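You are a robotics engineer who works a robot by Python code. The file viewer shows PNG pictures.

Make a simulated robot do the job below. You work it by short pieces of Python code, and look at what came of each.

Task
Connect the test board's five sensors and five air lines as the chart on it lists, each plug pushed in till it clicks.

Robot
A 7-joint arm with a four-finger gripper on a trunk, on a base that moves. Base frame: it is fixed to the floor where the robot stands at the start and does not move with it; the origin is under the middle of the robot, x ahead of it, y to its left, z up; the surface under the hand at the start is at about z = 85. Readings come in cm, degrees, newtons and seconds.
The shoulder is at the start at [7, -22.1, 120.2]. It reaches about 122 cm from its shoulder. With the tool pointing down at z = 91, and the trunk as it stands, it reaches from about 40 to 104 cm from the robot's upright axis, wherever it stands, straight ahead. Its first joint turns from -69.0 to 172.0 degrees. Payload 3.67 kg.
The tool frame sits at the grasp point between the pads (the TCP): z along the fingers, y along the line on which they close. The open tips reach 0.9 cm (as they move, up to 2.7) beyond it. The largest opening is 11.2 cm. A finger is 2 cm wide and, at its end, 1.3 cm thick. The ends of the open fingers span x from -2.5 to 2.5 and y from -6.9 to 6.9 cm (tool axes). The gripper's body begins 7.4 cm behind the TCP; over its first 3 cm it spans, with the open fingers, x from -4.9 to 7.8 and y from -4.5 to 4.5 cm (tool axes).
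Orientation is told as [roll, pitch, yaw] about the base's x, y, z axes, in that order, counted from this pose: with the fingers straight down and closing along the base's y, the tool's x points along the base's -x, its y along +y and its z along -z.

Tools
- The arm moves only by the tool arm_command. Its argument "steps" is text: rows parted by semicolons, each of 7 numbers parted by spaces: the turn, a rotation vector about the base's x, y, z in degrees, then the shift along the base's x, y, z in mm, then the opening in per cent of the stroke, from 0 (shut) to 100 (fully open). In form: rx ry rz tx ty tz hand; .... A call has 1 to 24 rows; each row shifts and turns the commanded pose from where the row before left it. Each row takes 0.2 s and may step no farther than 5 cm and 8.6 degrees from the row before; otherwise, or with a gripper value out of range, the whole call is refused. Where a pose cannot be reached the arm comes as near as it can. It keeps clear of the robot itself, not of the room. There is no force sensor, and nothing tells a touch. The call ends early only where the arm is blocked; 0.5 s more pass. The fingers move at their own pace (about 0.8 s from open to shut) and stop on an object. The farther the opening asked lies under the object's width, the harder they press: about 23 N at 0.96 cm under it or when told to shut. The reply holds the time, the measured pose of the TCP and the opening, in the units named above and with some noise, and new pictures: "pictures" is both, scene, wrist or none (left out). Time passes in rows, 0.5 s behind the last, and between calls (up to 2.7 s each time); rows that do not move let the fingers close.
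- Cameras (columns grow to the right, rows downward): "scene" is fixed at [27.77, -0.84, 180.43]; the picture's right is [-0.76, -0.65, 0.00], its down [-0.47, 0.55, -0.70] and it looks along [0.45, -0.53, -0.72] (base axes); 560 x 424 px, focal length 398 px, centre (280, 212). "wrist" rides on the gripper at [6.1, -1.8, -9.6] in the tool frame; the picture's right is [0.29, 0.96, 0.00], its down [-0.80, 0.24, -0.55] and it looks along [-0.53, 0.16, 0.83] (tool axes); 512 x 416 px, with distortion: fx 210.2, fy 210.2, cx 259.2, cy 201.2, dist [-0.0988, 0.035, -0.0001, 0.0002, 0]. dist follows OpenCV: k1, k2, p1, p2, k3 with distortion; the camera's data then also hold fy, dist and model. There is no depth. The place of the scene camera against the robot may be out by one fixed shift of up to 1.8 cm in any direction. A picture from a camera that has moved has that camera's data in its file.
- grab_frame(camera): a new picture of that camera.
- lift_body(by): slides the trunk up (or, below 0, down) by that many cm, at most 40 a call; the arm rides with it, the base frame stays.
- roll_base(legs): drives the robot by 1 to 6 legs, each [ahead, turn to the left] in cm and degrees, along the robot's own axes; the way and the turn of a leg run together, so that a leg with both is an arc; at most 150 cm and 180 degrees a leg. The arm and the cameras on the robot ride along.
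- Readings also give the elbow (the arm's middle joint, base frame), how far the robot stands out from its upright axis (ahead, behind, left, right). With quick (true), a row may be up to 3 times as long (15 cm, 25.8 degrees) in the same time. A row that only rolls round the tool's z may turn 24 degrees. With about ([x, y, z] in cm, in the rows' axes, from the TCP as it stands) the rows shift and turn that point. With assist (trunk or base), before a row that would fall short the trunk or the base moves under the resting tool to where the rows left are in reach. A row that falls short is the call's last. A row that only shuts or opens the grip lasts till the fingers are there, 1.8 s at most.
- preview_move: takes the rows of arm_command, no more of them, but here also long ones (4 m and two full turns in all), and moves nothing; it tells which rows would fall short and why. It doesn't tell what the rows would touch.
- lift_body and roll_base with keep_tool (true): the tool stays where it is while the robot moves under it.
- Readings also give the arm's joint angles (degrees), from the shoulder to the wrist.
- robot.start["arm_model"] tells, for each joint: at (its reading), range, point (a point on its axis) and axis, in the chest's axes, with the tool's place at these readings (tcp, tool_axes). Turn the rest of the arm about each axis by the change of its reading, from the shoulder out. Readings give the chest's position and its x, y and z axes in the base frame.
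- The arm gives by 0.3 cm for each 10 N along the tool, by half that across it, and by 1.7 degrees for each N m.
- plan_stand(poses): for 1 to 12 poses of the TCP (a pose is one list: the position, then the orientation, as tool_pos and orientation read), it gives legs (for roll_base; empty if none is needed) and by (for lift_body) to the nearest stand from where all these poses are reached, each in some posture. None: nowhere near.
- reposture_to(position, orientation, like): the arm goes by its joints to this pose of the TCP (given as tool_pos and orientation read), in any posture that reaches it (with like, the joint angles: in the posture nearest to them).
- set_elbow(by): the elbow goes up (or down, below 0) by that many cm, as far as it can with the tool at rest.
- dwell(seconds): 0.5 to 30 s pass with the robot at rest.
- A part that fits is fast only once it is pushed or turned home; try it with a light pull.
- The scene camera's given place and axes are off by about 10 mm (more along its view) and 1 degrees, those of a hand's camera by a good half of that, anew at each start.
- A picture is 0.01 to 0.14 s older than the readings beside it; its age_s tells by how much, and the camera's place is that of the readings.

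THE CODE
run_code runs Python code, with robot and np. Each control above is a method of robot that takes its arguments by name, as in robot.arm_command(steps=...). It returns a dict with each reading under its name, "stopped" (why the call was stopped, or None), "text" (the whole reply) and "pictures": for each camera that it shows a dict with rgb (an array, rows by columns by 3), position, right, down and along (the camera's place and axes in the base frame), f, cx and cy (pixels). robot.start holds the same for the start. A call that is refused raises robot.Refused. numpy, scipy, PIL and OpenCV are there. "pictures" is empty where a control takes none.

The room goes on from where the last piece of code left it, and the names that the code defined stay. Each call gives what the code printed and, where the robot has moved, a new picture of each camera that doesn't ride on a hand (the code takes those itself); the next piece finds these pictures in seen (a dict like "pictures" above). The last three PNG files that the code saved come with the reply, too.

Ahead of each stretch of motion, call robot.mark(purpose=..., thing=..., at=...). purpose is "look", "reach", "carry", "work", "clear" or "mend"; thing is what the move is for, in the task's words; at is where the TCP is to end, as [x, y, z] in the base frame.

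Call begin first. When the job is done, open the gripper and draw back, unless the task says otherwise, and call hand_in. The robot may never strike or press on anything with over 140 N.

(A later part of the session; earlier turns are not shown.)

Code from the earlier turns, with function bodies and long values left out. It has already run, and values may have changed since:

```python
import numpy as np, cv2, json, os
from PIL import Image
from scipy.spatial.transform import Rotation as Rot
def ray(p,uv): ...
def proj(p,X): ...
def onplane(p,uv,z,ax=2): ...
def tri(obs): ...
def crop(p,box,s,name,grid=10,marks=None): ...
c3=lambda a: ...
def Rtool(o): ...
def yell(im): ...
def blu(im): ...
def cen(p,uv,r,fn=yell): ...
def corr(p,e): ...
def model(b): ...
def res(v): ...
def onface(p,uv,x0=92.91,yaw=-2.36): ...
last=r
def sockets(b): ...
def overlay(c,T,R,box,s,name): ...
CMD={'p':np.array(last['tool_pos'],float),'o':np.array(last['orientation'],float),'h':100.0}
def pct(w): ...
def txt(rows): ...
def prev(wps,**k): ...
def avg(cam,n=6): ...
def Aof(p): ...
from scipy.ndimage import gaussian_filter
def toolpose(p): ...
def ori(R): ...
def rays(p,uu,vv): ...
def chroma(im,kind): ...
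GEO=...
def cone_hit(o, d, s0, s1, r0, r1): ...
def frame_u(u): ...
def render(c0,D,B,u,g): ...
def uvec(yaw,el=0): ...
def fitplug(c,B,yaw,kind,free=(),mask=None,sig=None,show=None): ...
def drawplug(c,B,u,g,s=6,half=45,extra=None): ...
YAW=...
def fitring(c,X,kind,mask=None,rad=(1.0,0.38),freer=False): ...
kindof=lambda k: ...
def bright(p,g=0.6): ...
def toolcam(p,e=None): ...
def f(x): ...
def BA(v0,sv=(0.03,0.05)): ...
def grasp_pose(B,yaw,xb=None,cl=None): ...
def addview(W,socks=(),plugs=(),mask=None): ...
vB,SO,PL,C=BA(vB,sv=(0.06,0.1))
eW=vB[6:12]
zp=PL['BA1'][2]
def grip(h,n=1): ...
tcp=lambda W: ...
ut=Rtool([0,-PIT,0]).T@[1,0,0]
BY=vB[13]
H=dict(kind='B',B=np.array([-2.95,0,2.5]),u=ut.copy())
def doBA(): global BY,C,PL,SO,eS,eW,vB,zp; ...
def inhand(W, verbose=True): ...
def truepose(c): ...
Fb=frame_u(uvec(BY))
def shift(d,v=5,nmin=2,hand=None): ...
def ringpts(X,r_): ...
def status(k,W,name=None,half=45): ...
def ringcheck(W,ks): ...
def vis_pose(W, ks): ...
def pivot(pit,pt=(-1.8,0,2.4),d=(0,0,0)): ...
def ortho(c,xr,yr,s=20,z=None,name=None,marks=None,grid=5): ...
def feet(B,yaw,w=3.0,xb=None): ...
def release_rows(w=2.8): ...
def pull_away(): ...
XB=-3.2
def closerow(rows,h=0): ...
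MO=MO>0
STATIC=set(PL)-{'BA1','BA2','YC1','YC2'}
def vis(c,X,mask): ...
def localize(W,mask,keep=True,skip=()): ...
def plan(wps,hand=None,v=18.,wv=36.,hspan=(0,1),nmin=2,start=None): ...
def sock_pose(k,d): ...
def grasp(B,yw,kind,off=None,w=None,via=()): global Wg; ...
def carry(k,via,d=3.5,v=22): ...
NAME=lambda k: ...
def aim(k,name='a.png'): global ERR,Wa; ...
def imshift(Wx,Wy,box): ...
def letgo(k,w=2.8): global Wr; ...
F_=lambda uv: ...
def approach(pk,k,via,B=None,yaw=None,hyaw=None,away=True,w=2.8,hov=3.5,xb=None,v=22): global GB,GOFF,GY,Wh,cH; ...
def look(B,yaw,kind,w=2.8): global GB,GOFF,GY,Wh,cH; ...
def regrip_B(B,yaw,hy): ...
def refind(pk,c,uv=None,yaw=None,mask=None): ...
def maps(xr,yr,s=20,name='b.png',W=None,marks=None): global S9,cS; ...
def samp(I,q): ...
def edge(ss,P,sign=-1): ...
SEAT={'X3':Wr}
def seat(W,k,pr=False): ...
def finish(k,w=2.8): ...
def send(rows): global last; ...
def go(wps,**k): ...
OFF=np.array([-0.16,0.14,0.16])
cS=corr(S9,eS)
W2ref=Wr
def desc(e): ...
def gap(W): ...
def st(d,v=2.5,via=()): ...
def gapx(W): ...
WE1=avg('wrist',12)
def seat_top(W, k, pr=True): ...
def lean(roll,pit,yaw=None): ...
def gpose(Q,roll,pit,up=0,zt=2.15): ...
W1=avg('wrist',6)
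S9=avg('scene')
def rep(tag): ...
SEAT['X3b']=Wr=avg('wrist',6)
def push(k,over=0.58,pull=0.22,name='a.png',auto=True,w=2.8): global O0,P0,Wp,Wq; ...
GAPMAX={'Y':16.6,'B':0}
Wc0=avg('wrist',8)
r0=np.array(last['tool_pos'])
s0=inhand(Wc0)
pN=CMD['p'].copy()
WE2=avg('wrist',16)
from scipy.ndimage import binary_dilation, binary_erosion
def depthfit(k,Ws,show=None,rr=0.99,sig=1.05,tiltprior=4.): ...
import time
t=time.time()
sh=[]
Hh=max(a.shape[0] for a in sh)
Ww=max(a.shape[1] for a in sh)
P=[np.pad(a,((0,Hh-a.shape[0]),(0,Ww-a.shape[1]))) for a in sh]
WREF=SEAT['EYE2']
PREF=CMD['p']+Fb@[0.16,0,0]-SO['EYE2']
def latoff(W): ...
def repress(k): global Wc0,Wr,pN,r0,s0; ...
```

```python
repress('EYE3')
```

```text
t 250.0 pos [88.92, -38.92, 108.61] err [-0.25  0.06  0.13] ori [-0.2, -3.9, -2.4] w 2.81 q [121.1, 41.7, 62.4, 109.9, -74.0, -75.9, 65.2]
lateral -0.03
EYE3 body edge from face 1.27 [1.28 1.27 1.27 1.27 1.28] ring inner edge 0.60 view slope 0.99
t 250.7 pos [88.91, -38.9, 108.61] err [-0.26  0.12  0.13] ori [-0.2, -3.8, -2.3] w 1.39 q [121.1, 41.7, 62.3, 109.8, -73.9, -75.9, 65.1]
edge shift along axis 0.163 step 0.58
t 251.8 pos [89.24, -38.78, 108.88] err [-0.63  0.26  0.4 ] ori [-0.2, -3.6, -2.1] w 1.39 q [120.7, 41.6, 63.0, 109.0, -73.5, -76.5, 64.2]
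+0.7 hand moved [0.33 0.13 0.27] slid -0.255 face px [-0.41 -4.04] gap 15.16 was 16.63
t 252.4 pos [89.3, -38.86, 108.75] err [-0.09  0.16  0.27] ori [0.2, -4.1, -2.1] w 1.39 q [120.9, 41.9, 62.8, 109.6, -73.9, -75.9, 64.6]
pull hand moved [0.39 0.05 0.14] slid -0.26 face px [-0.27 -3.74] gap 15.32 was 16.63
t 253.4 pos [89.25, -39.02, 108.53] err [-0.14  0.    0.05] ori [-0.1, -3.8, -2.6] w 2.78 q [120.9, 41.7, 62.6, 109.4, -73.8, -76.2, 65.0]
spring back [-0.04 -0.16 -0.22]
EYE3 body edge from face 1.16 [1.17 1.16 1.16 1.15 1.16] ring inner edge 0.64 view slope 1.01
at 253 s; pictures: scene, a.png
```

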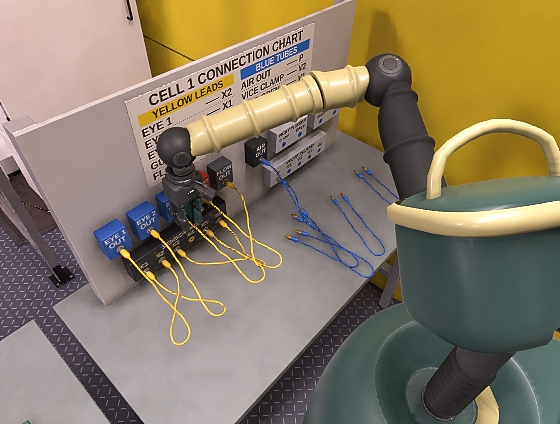

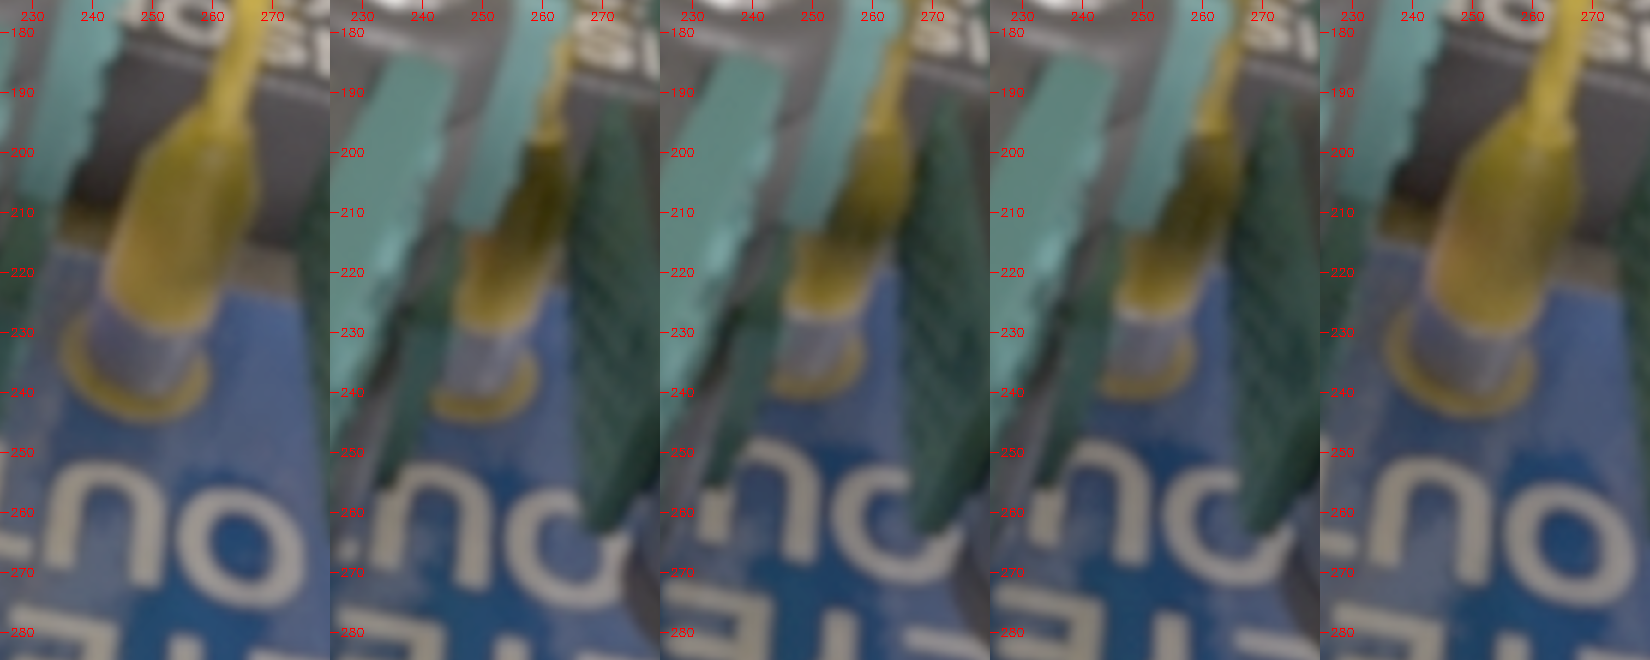

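```python
WE3=avg('wrist',12)
repress('GUARD')
WG=avg('wrist',12)
for W,ks in((WE3,['X5','X6']),(WG,['X6','X3'])):
    for k in ks:
        try: seat_top(W,k)
        except Exception as e: print(k,e)
maps((48,100),(-120,-55),s=13)
crop(S9,(225,110,410,300),7,'c.png')
```

```text
t 255.4 pos [88.59, -47.46, 108.68] err [-0.26  0.01  0.2 ] ori [-0.1, -3.8, -2.6] w 2.78 q [122.9, 50.1, 60.5, 111.1, -75.2, -78.2, 58.8]
lateral 0.05
GUARD body edge from face 1.30 [1.3  1.3  1.32 1.29 1.27] ring inner edge 0.59 view slope 1.01
t 256.1 pos [88.64, -47.27, 108.77] err [-0.21  0.14  0.29] ori [0.0, -3.8, -2.0] w 1.45 q [122.9, 50.0, 60.6, 111.0, -75.1, -78.2, 58.2]
edge shift along axis -0.114 step 0.47
t 257.0 pos [88.89, -47.21, 108.74] err [-0.66  0.23  0.26] ori [-0.3, -3.9, -2.4] w 1.38 q [122.9, 49.5, 60.3, 110.5, -75.1, -78.0, 58.5]
+0.7 hand moved [ 0.25  0.07 -0.03] slid -0.017 face px [-0.46 -1.3 ] gap 23.2 was 23.57
t 257.8 pos [88.87, -47.25, 108.7] err [0.11 0.16 0.22] ori [0.0, -4.1, -2.1] w 1.38 q [122.2, 50.3, 61.3, 111.1, -75.8, -78.3, 58.7]
pull hand moved [ 0.23  0.03 -0.07] slid -0.02 face px [-0.24 -1.  ] gap 23.28 was 23.57
t 258.6 pos [88.81, -47.29, 108.54] err [0.05 0.12 0.06] ori [-0.3, -3.7, -2.2] w 2.82 q [122.2, 50.0, 61.1, 111.0, -75.6, -78.6, 58.7]
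spring back [-0.06 -0.04 -0.16]
GUARD body edge from face 1.25 [1.24 1.25 1.27 1.26 1.25] ring inner edge 0.58 view slope 0.99
X5 body edge - ring 1.18 [1.14 1.18 1.19 1.2  1.2  1.15] tail - ring 3.27 slope 2.2
X6 body edge - ring 1.18 [1.14 1.17 1.19 1.2  1.19 1.14] tail - ring 3.22 slope 2.4
X6 body edge - ring 1.29 [1.15 1.19 1.24 1.34 1.39 1.42] tail - ring 3.33 slope 2.1
X3 body edge - ring 1.10 [1.01 1.08 1.15 1.14 1.13 1.06] tail - ring 3.20 slope 2.4
at 259 s; pictures: scene, a.png, b.png, c.png
```

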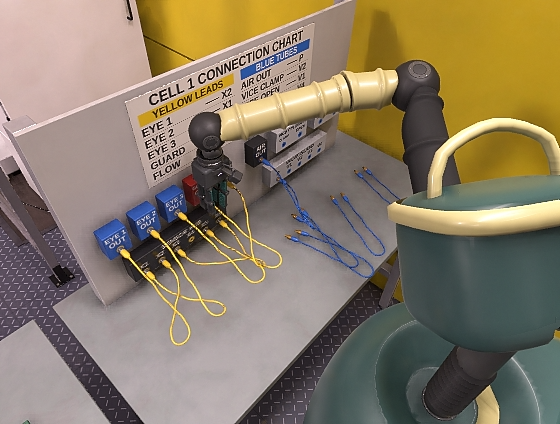

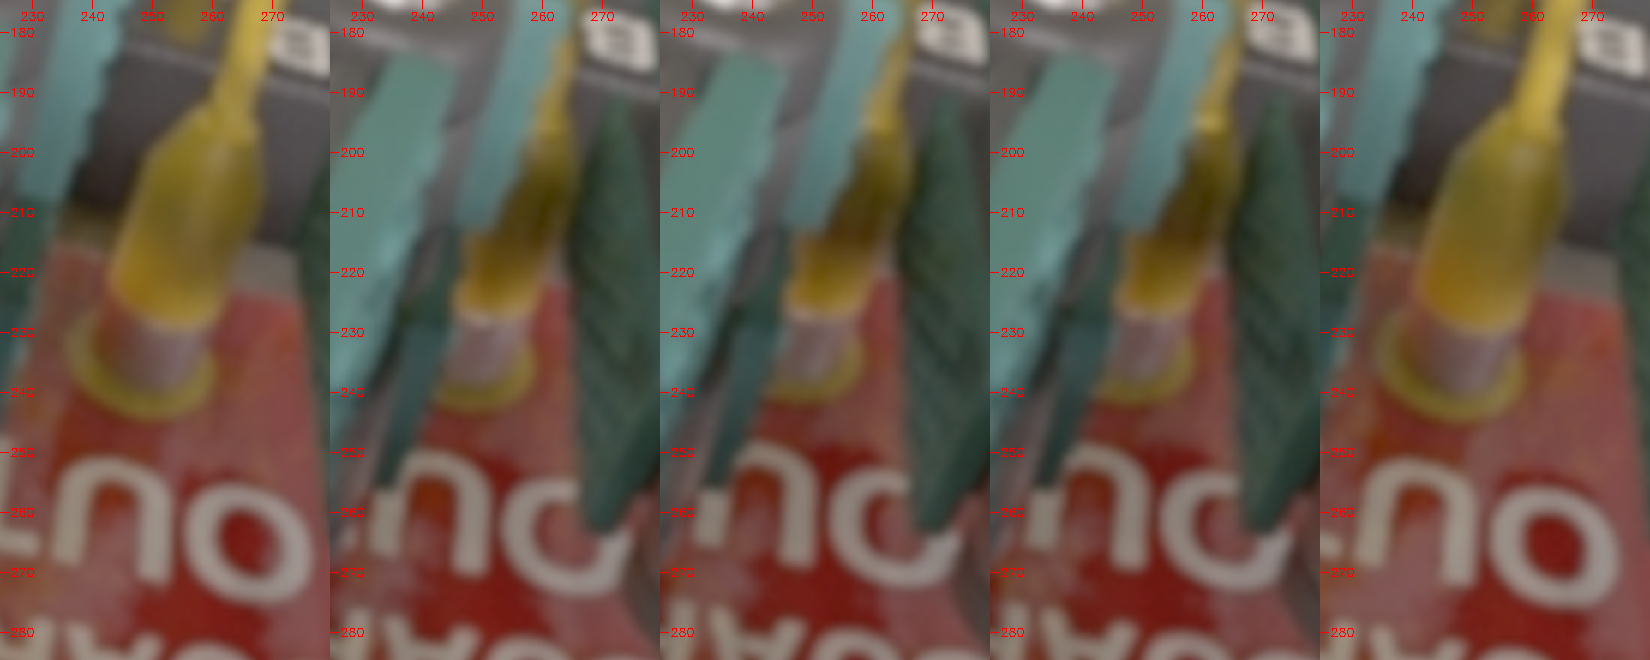

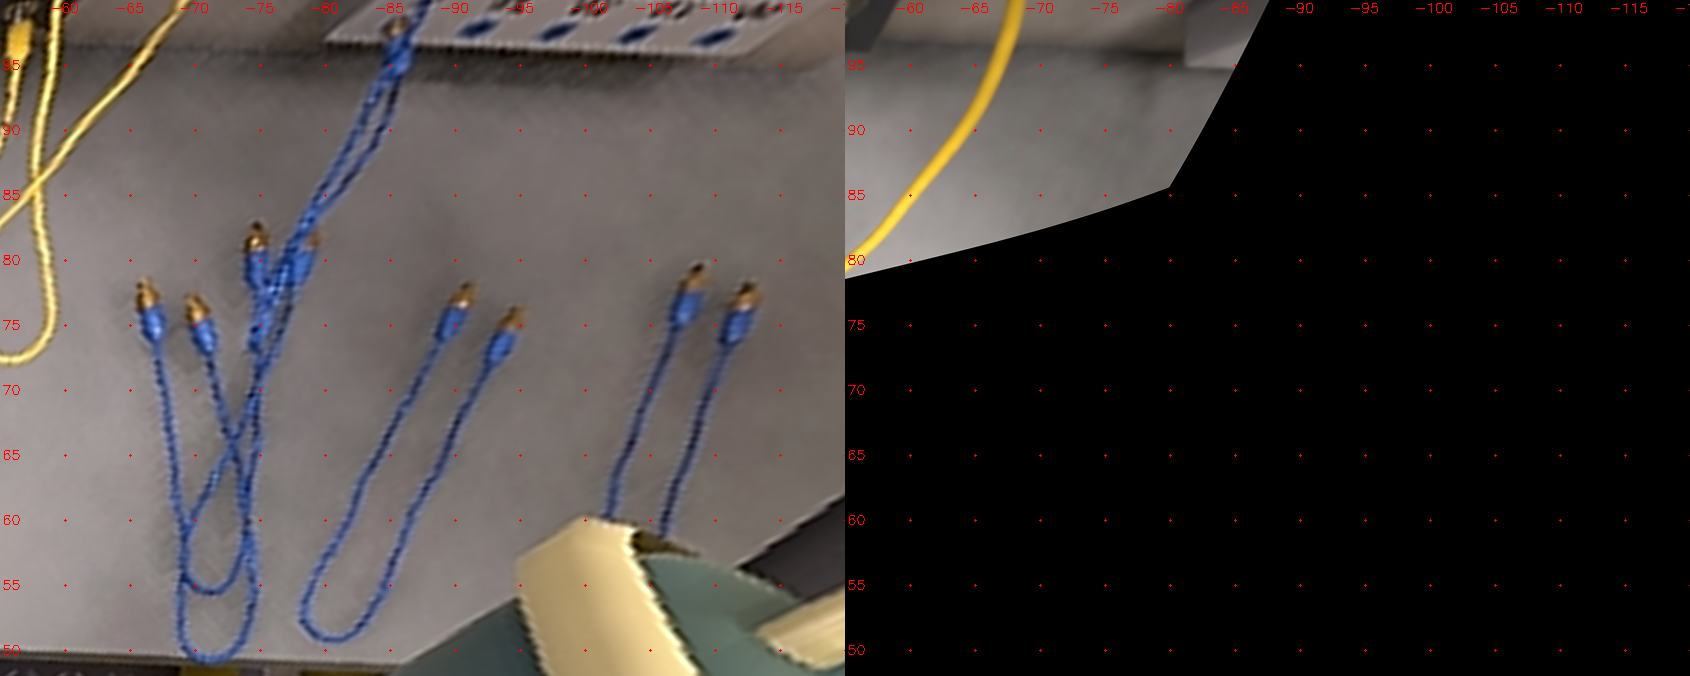

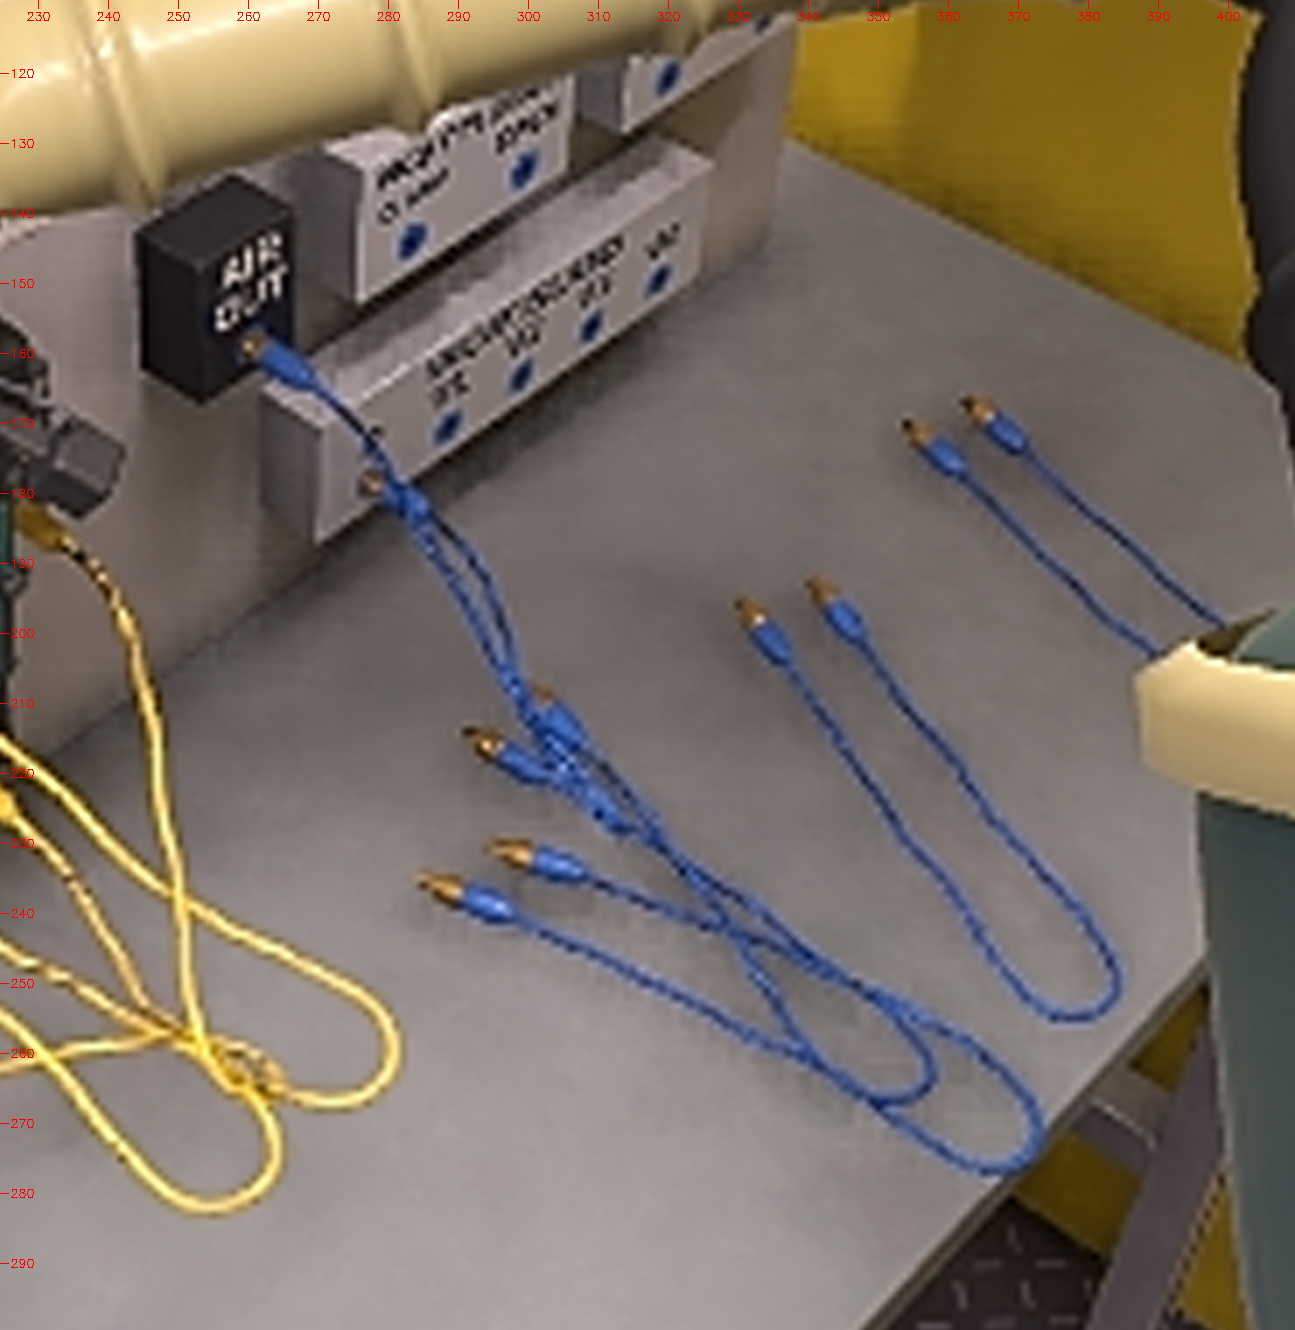

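```python
B,yw=PL['BB2']+1.15*uvec(YAW['BB2']),YAW['BB2']
robot.mark(purpose='reach',thing=NAME('V2'),at=grasp_pose(B,yw)[0].round(1).tolist())
go([pull_away(),(np.array([82.5,-60,113.0]),np.array([0,-4,-5.])),(np.array([76.5,-75,111.0]),np.array([0,-4,-10.])),(np.array([73.0,-83.5,103.5]),np.array([0,-4,-14.]))],v=26,wv=40)
Wv=avg('wrist',10);cv_=localize(Wv,MO)
Image.fromarray(cv2.resize(bright(Wv,0.8),None,fx=3,fy=3,interpolation=cv2.INTER_CUBIC)).save('a.png')
maps((55,92),(-100,-58),s=20,W=Wv)
```

```text
t 261.6 pos [72.68, -83.5, 103.6] err [-0.32  0.    0.1 ] ori [0.0, -4.2, -14.2] w 2.82 q [134.9, 95.4, 54.8, 117.7, -91.8, -97.1, 39.0]
marks ['V1', 'V2', 'BC2', 'BD2'] rms 0.73 fix [0.07 0.1  0.08] true-CMD [-0.2   0.1   0.15] [ 0.02 -0.17 -0.12]
at 262 s; pictures: scene, a.png, b.png
```

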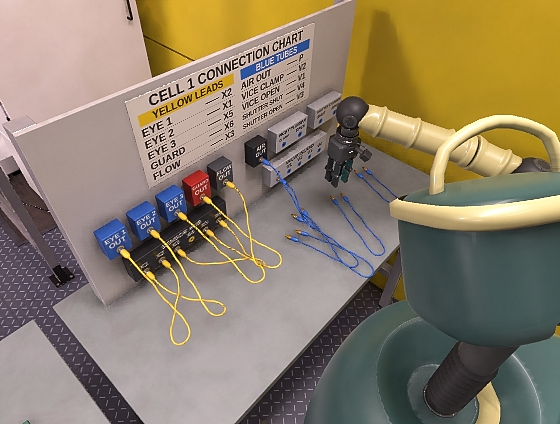

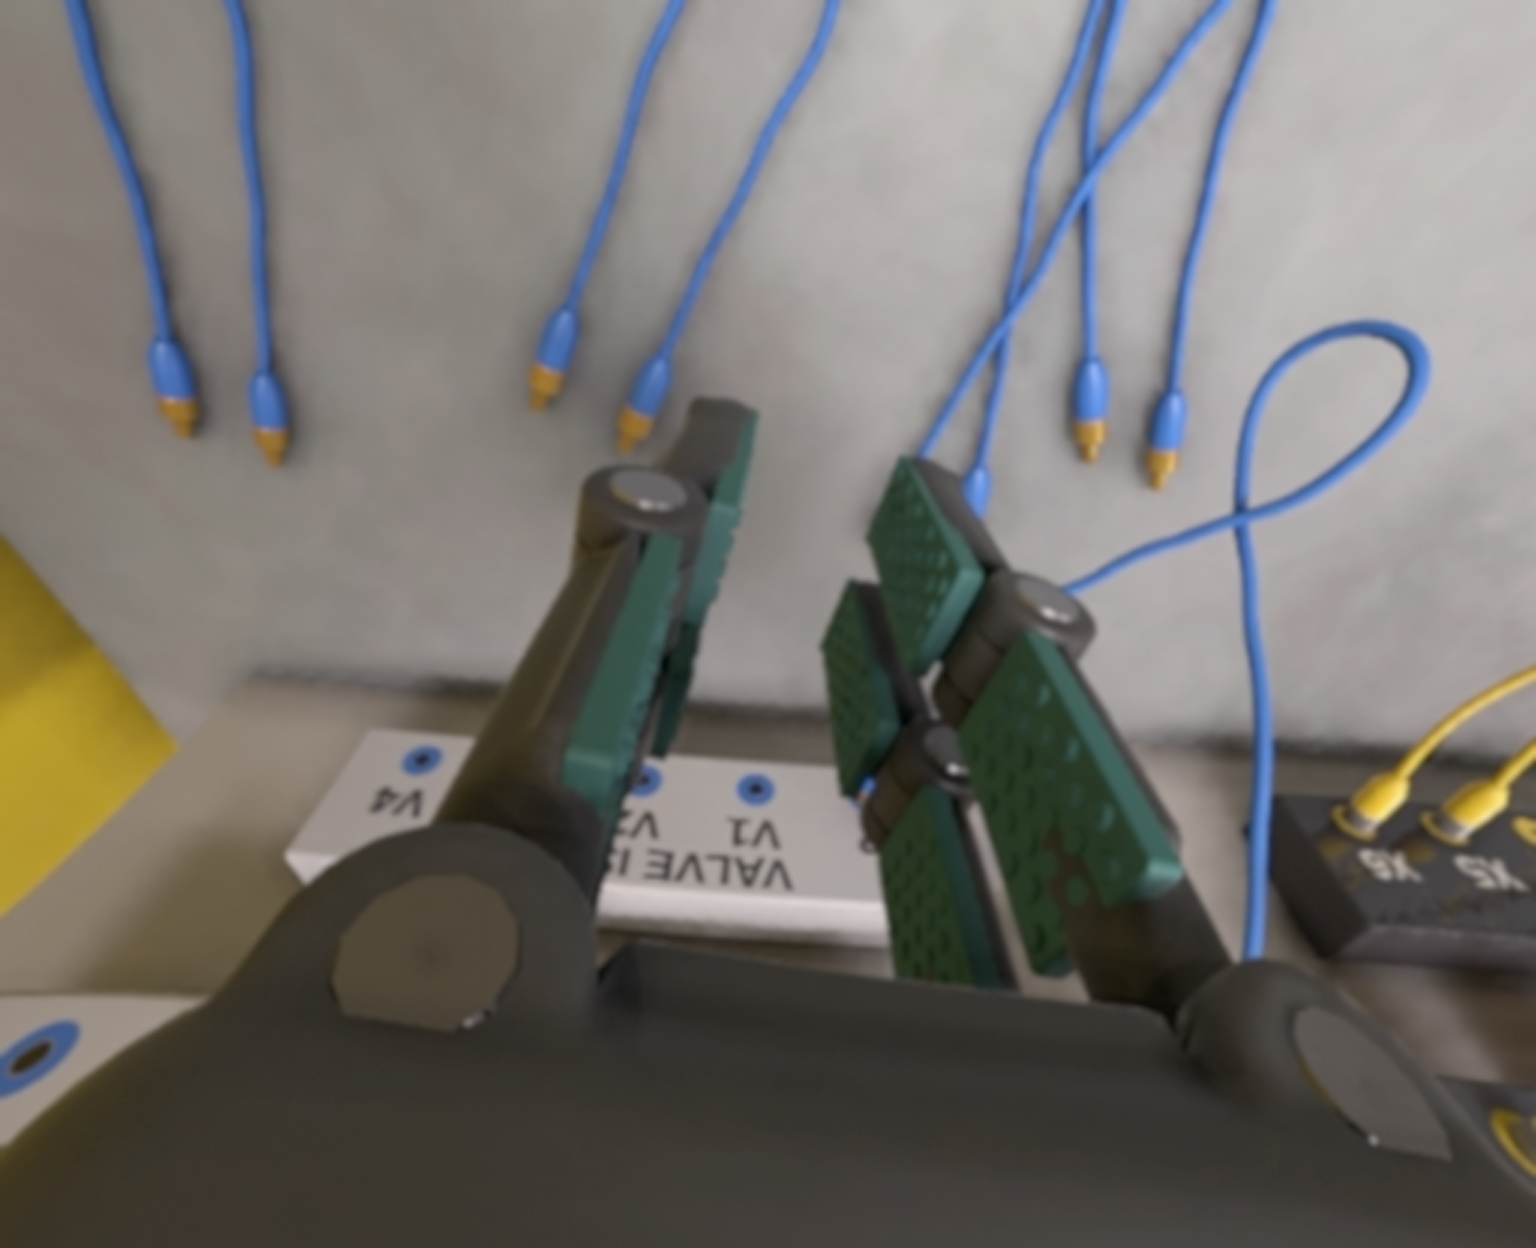

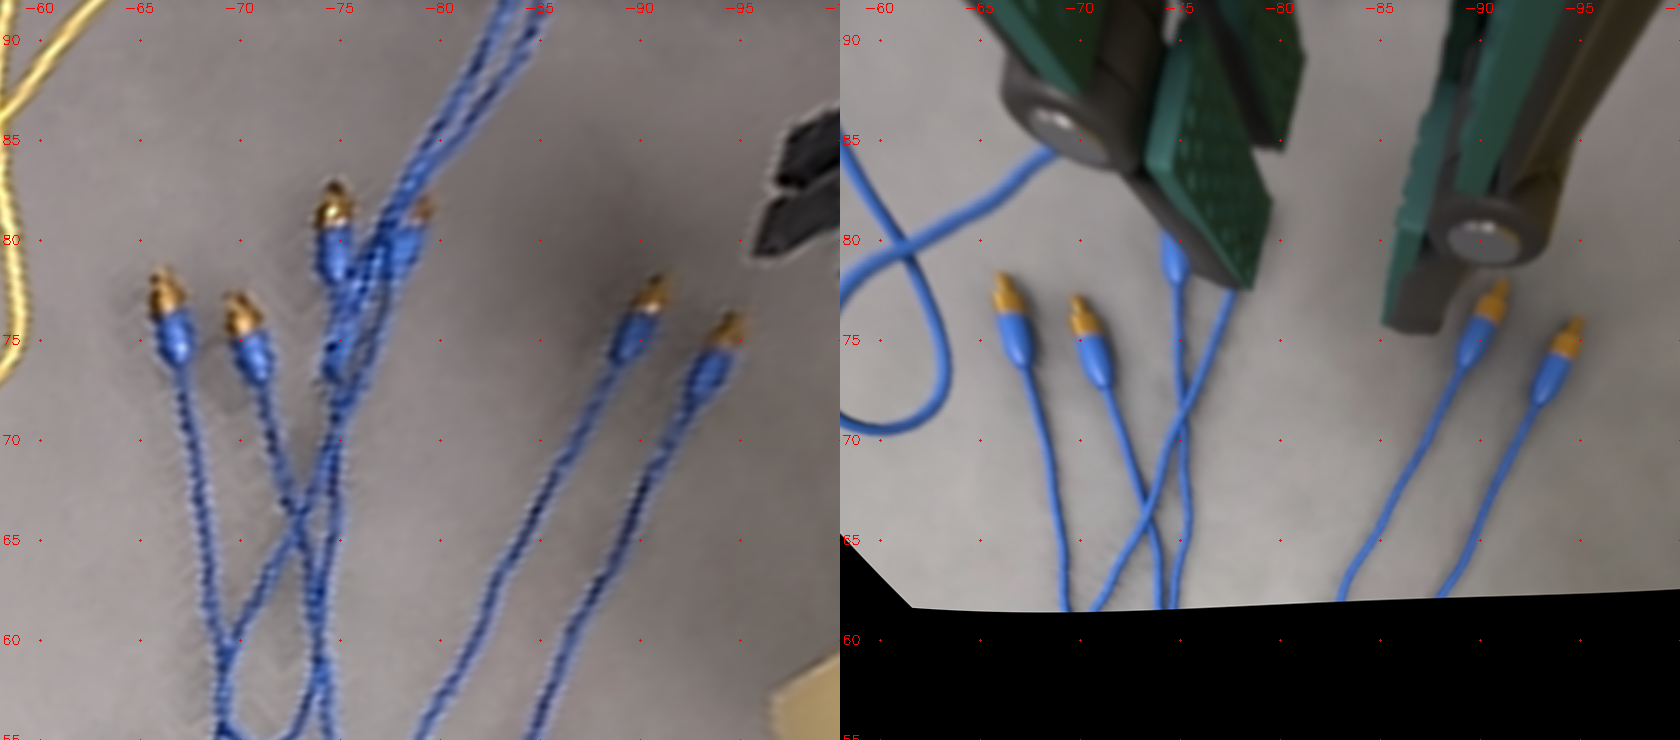

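```python
cv_=corr(Wv,eW)
def trace(c,pts):
    # scene picture shows both strands nearly in one plane: take the nearest approach to the traced scene line
    pass
sP=np.array([[287,184],[291,187.5],[295,194],[297.5,202],[300,209],[304,216],[308,221],[312,226],[314,228]],float)
sA=np.array([[269,164],[275,170],[280,177],[284,186],[290,193],[295,202],[299,211],[303,218],[308,224],[313,228]],float)
def dens(P,n=200):
    t=np.r_[0,np.cumsum(np.linalg.norm(np.diff(P,axis=0),axis=1))];s=np.linspace(0,t[-1],n);return np.c_[np.interp(s,t,P[:,0]),np.interp(s,t,P[:,1])]
def on(uv,sp):
    d=rays(cv_,np.array([uv[0]]),np.array([uv[1]]))[0];ts=np.linspace(10,40,300);P=cv_['position']+ts[:,None]*d;q=proj(cS,P);e=np.linalg.norm(q[:,None]-dens(sp)[None],axis=-1).min(1);return P[e.argmin()].round(1),e.min().round(1)
for uv in[(1075,587),(1150,548),(1240,520),(1330,478),(1400,410),(1415,350)]: print('P',on(np.array(uv)/3,sP))
for uv in[(1370,325),(1280,365),(1243,480),(1255,650),(1262,800),(1255,950)]: print('A',on(np.array(uv)/3,sA))
print(SO['P'],SO['AIR'],SO['V1'],SO['V2'])
PL['BE2']=np.array([74.7,-111.7,zp]);YAW['BE2']=-20
for pk in('BC1','BC2','BD1','BD2','BE1','BE2'):
    B,yw=refind(pk,cv_,mask=MO);print('   was',(PL[pk]+1.15*uvec(YAW[pk])).round(2),YAW[pk])
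    if pk=='BE2': PL[pk]=B-1.15*uvec(yw);YAW[pk]=yw
```

```text
P (array([ 78.7, -72.9,  93.7]), np.float64(0.1))
P (array([ 76.5, -71.1,  94.3]), np.float64(0.1))
P (array([ 74.6, -69.5,  95.5]), np.float64(0.2))
P (array([ 72.7, -68.1,  96.1]), np.float64(0.2))
P (array([ 70.7, -67.3,  96.2]), np.float64(0.1))
P (array([ 69.3, -67.2,  95.4]), np.float64(0.1))
A (array([ 69. , -67.7,  94.2]), np.float64(1.0))
A (array([ 70.5, -68.7,  93. ]), np.float64(0.1))
A (array([ 73.9, -69. ,  94.1]), np.float64(0.1))
A (array([ 77.5, -69.2,  98.3]), np.float64(0.1))
A (array([ 80.6, -69.2, 101.5]), np.float64(0.0))
A (array([ 83.8, -69.4, 104.4]), np.float64(0.1))
[ 92.34536119 -78.69328332  93.42035801] [ 92.66009712 -70.41605638 106.42511134] [ 92.13014078 -84.29391169  93.42153307] [ 91.91768022 -89.86178616  93.42090624]
BC1 [ 75.99 -66.59  85.61] 15.3 0.044
   was [ 76.16 -66.41  85.61] 15
BC2 [ 74.92 -70.49  85.61] 18.7 0.041
   was [ 74.97 -70.39  85.61] 17.5
BD1 [ 75.75 -90.06  85.61] -25.2 0.038
   was [ 75.89 -90.    85.61] -27.4
BD2 [ 73.94 -93.84  85.61] -26.2 0.041
   was [ 74.06 -93.74  85.61] -27.5
BE1 [  76.96 -107.97   85.61] -20.3 0.048
   was [  77.13 -107.88   85.61] -20.4
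BE2 [  75.65 -111.93   85.61] -20.7 0.048
   was [  75.78 -112.09   85.61] -20
at 262 s; pictures: none, as the robot has not moved
```

```python
STATIC.discard('BB1');STATIC.discard('BB2')
B,yw=PL['BB2']+1.15*uvec(YAW['BB2'])+[-0.1,-0.05,0],YAW['BB2']
T,o,_=grasp_pose(B,yw);Th=T+2.4*uvec(yw)+[0,0,3.3]
go([(np.array([77.6,-81.8,94.0]),o),(Th-OFF,o)],v=18,hand=pct(2.4),hspan=(0,0.6))
look(B,yw,'B',2.4)
B1,y1=refind('BB1',cH,mask=MO)
c=dict(cH);c['rgb']=bright(Wh,0.7)
ortho(c,(70,87),(-84,-68),s=55,z=zp,name='a.png',marks=feet(GB,GY,2.4)+feet(GB+2.4*uvec(GY),GY,2.4),grid=2)
```

```text
t 263.7 pos [79.35, -78.07, 91.07] err [-0.15  0.15  0.04] ori [0.1, -4.1, -17.6] w 2.33 q [125.2, 83.0, 43.9, 113.8, -93.9, -75.4, 49.1]
marks ['BC1', 'BC2', 'BD1'] rms 1.26 fix [-0.09  0.09 -0.04] true-CMD [-0.23  0.18  0.07] [ 0.12 -0.07  0.02]
plug [ 80.32 -78.35  85.61] moved [0.05 0.02 0.  ] yaw -17.6 fit 0.092 GOFF [-0.2   0.16  0.12]
BB1 [ 80.36 -74.64  85.61] 1.5 0.05
at 264 s; pictures: scene, b.png, a.png
```

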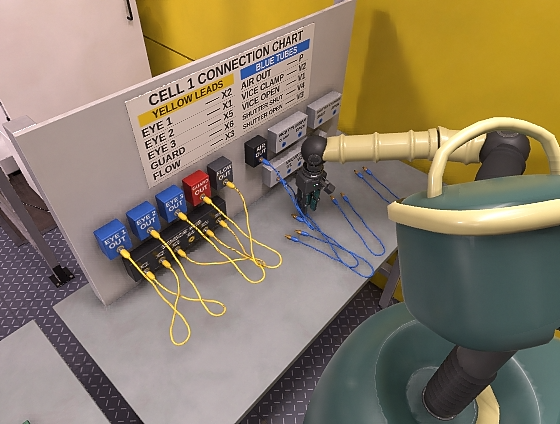

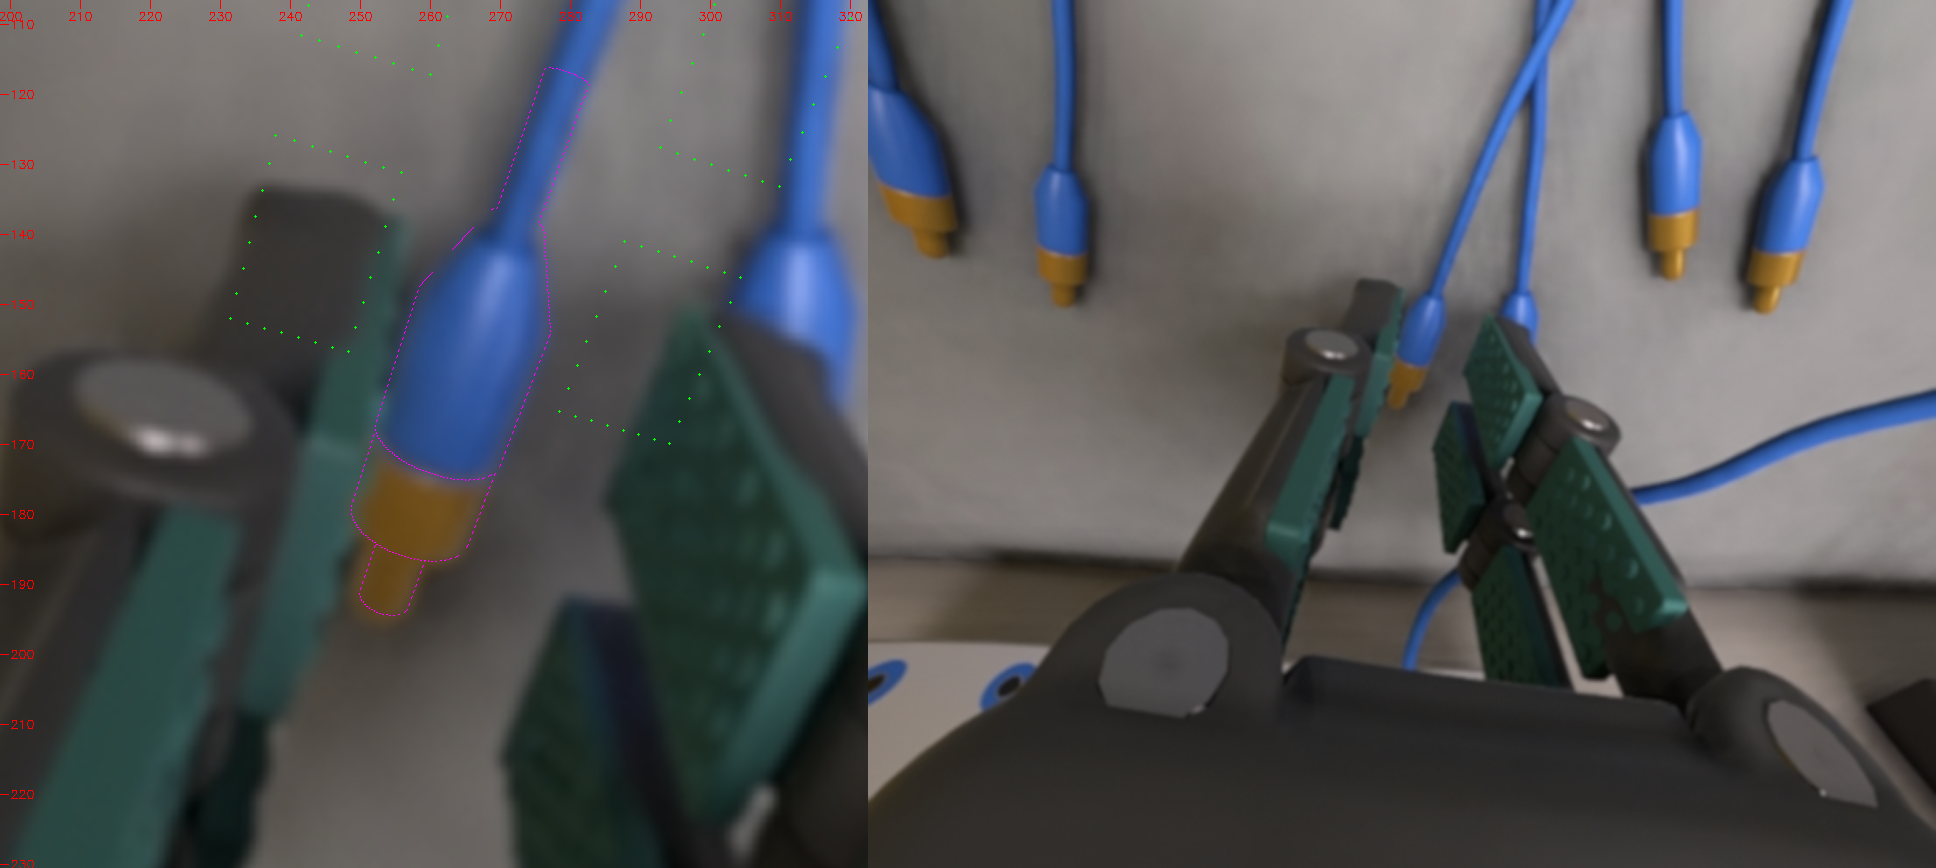

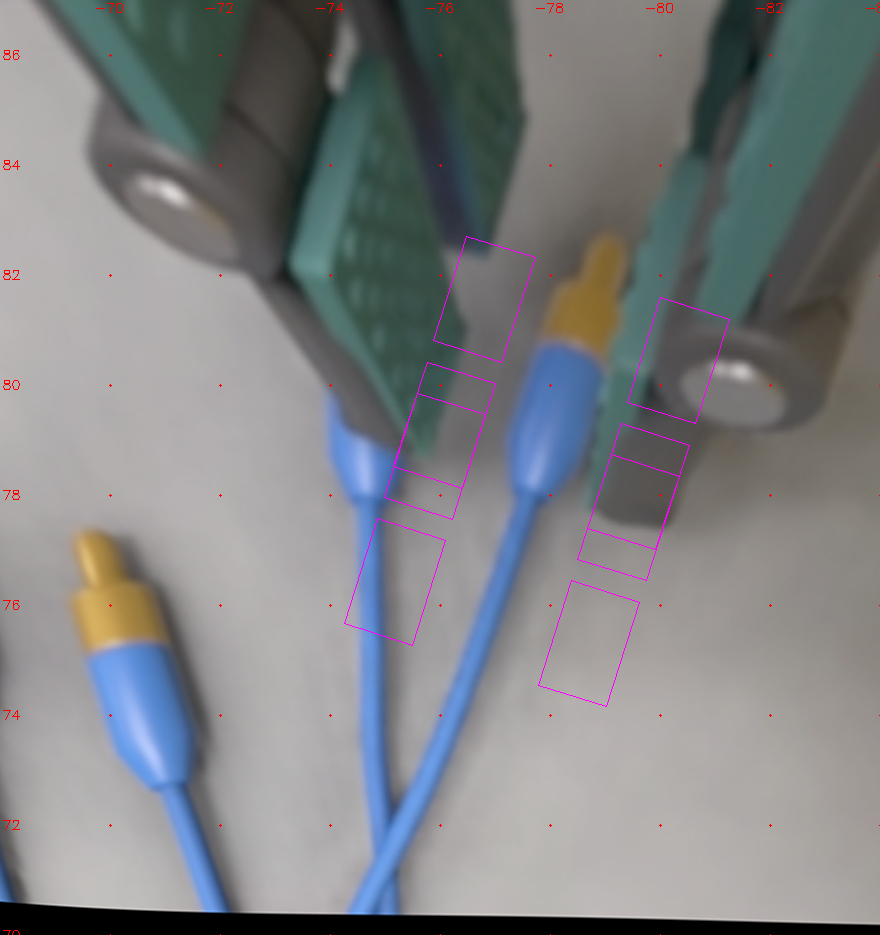

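```python
u=uvec(GY);lf=np.array([-u[1],u[0],0]);Bs=GB-0.27*lf;T,o,_=grasp_pose(Bs,GY)
grasp(Bs,GY,'B',off=GOFF,via=[(T+2.4*u+[0,0,1.6]-GOFF,o),(T+2.3*u+[0,0,0.1]-GOFF,o),(T+1.5*u+[0,0,0.03]-GOFF,o)])
Image.fromarray(cv2.resize(bright(Wg,0.8),None,fx=2.5,fy=2.5,interpolation=cv2.INTER_CUBIC)).save('b.png')
```

```text
t 266.1 pos [77.08, -77.63, 87.88] err [-0.14  0.12  0.11] ori [0.1, -4.1, -17.7] w 1.41 q [124.0, 84.8, 41.8, 116.3, -97.2, -73.2, 51.0]
edge shift along axis 0.042 step 1.0
at 266 s; pictures: scene, b.png
```

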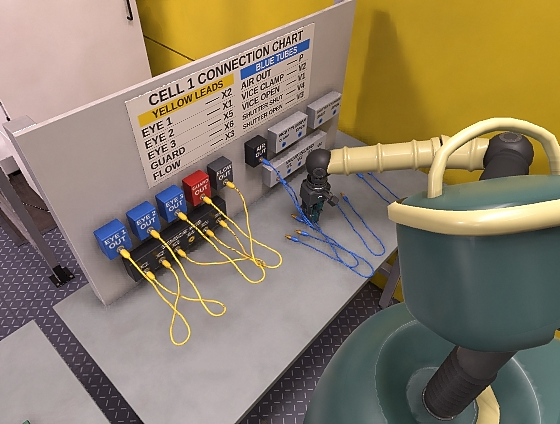

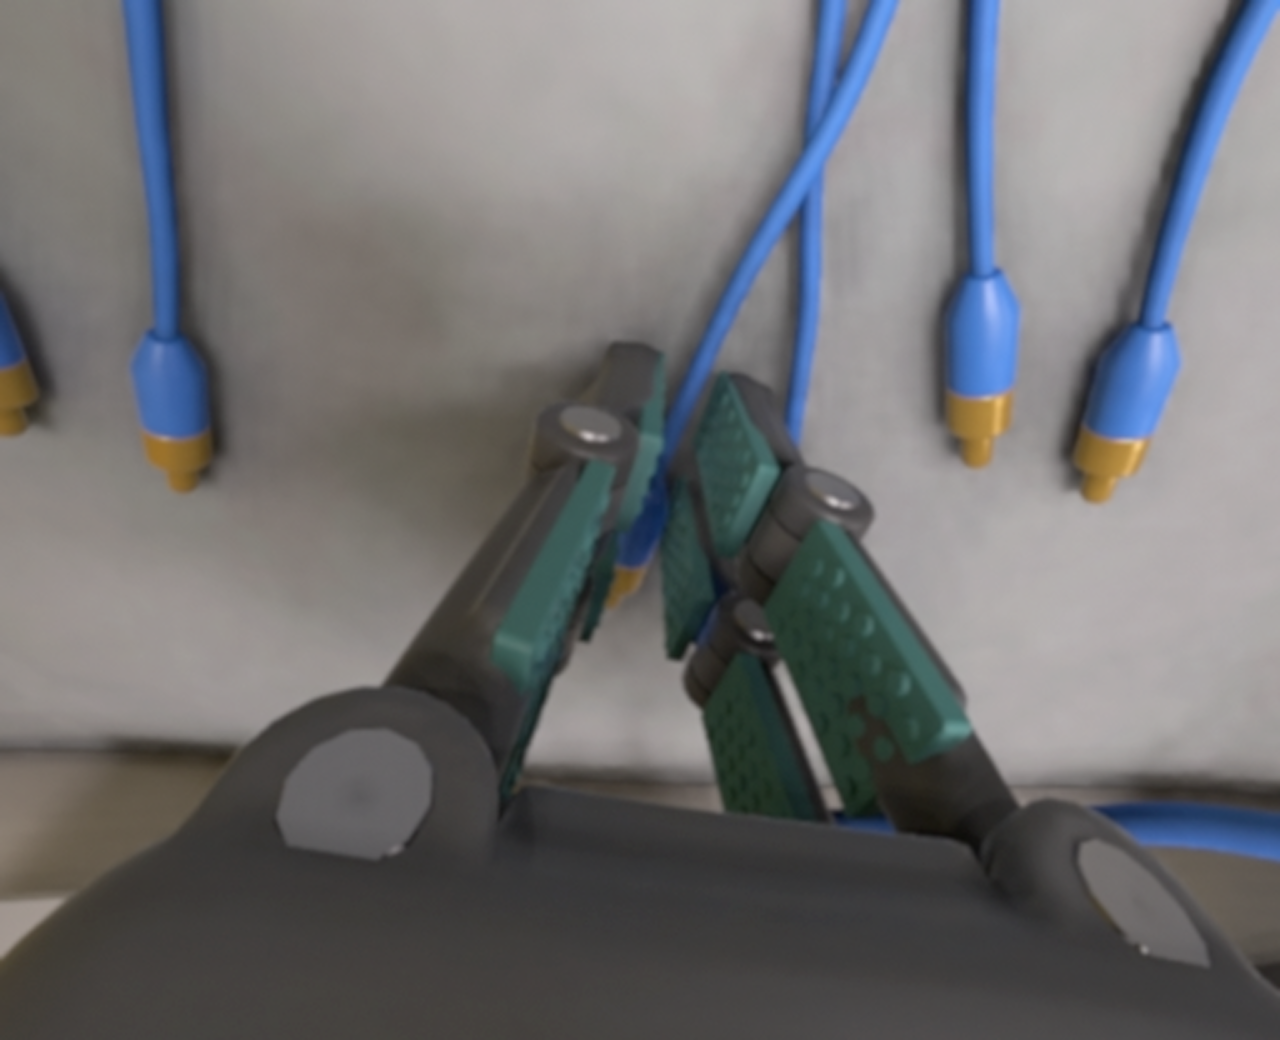

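```python
GAPMAX['B']=16.4
carry('V2',[(np.array([77.8,-80.2,91.0]),np.array([0,-4.3,-14.])),(np.array([80.3,-86.5,95.0]),None)],v=18)
finish('V2')
maps((48,95),(-105,-58),s=17)
```

```text
t 268.5 pos [82.91, -89.72, 95.3] err [-0.05 -0.07 -0.09] ori [0.0, -5.5, -2.4] w 1.41 q [129.5, 85.0, 45.0, 101.2, -90.1, -78.8, 19.0]
marks ['V2', 'V4'] rms 0.31 fix [ 0.09  0.03 -0.04] true-CMD [ 0.    0.02 -0.06] [ 0.02  0.08 -0.21]
edge shift along axis 0.043 step 0.84
ring fit [ 0.    0.01 -0.  ] 4.2 socket - tip [3.29 0.14 0.22]
t 270.6 pos [87.27, -89.83, 95.53] err [-0.65 -0.13 -0.08] ori [0.0, -5.6, -2.4] w 1.41 q [125.4, 78.8, 46.0, 94.8, -86.0, -75.4, 17.3]
pin depth 1.02 lag [ 0.59  0.09 -0.01] slid -0.05 gap 14.58
t 271.5 pos [87.26, -89.84, 95.51] err [ 0.1  -0.17 -0.1 ] ori [-0.1, -5.8, -2.5] w 1.41 q [126.1, 79.3, 46.0, 95.9, -86.8, -75.8, 18.1]
under pull: hand moved [-0.01 -0.01 -0.02] plug slid -0.01 face moved px [0.03 0.16] gap 14.73
t 273.2 pos [86.98, -89.99, 95.52] err [-0.18 -0.32 -0.09] ori [-0.1, -5.2, -2.2] w 2.79 q [126.0, 79.5, 45.8, 95.2, -86.4, -75.9, 17.1]
spring back [-0.27 -0.16  0.01]
on release face moved px [1.5 4.8]
HOLDS
V2 body edge from face 1.14 [1.13 1.14 1.14 1.14 1.12] ring inner edge 0.63 view slope 0.96
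at 273 s; pictures: scene, c.png, a.png, b.png
```

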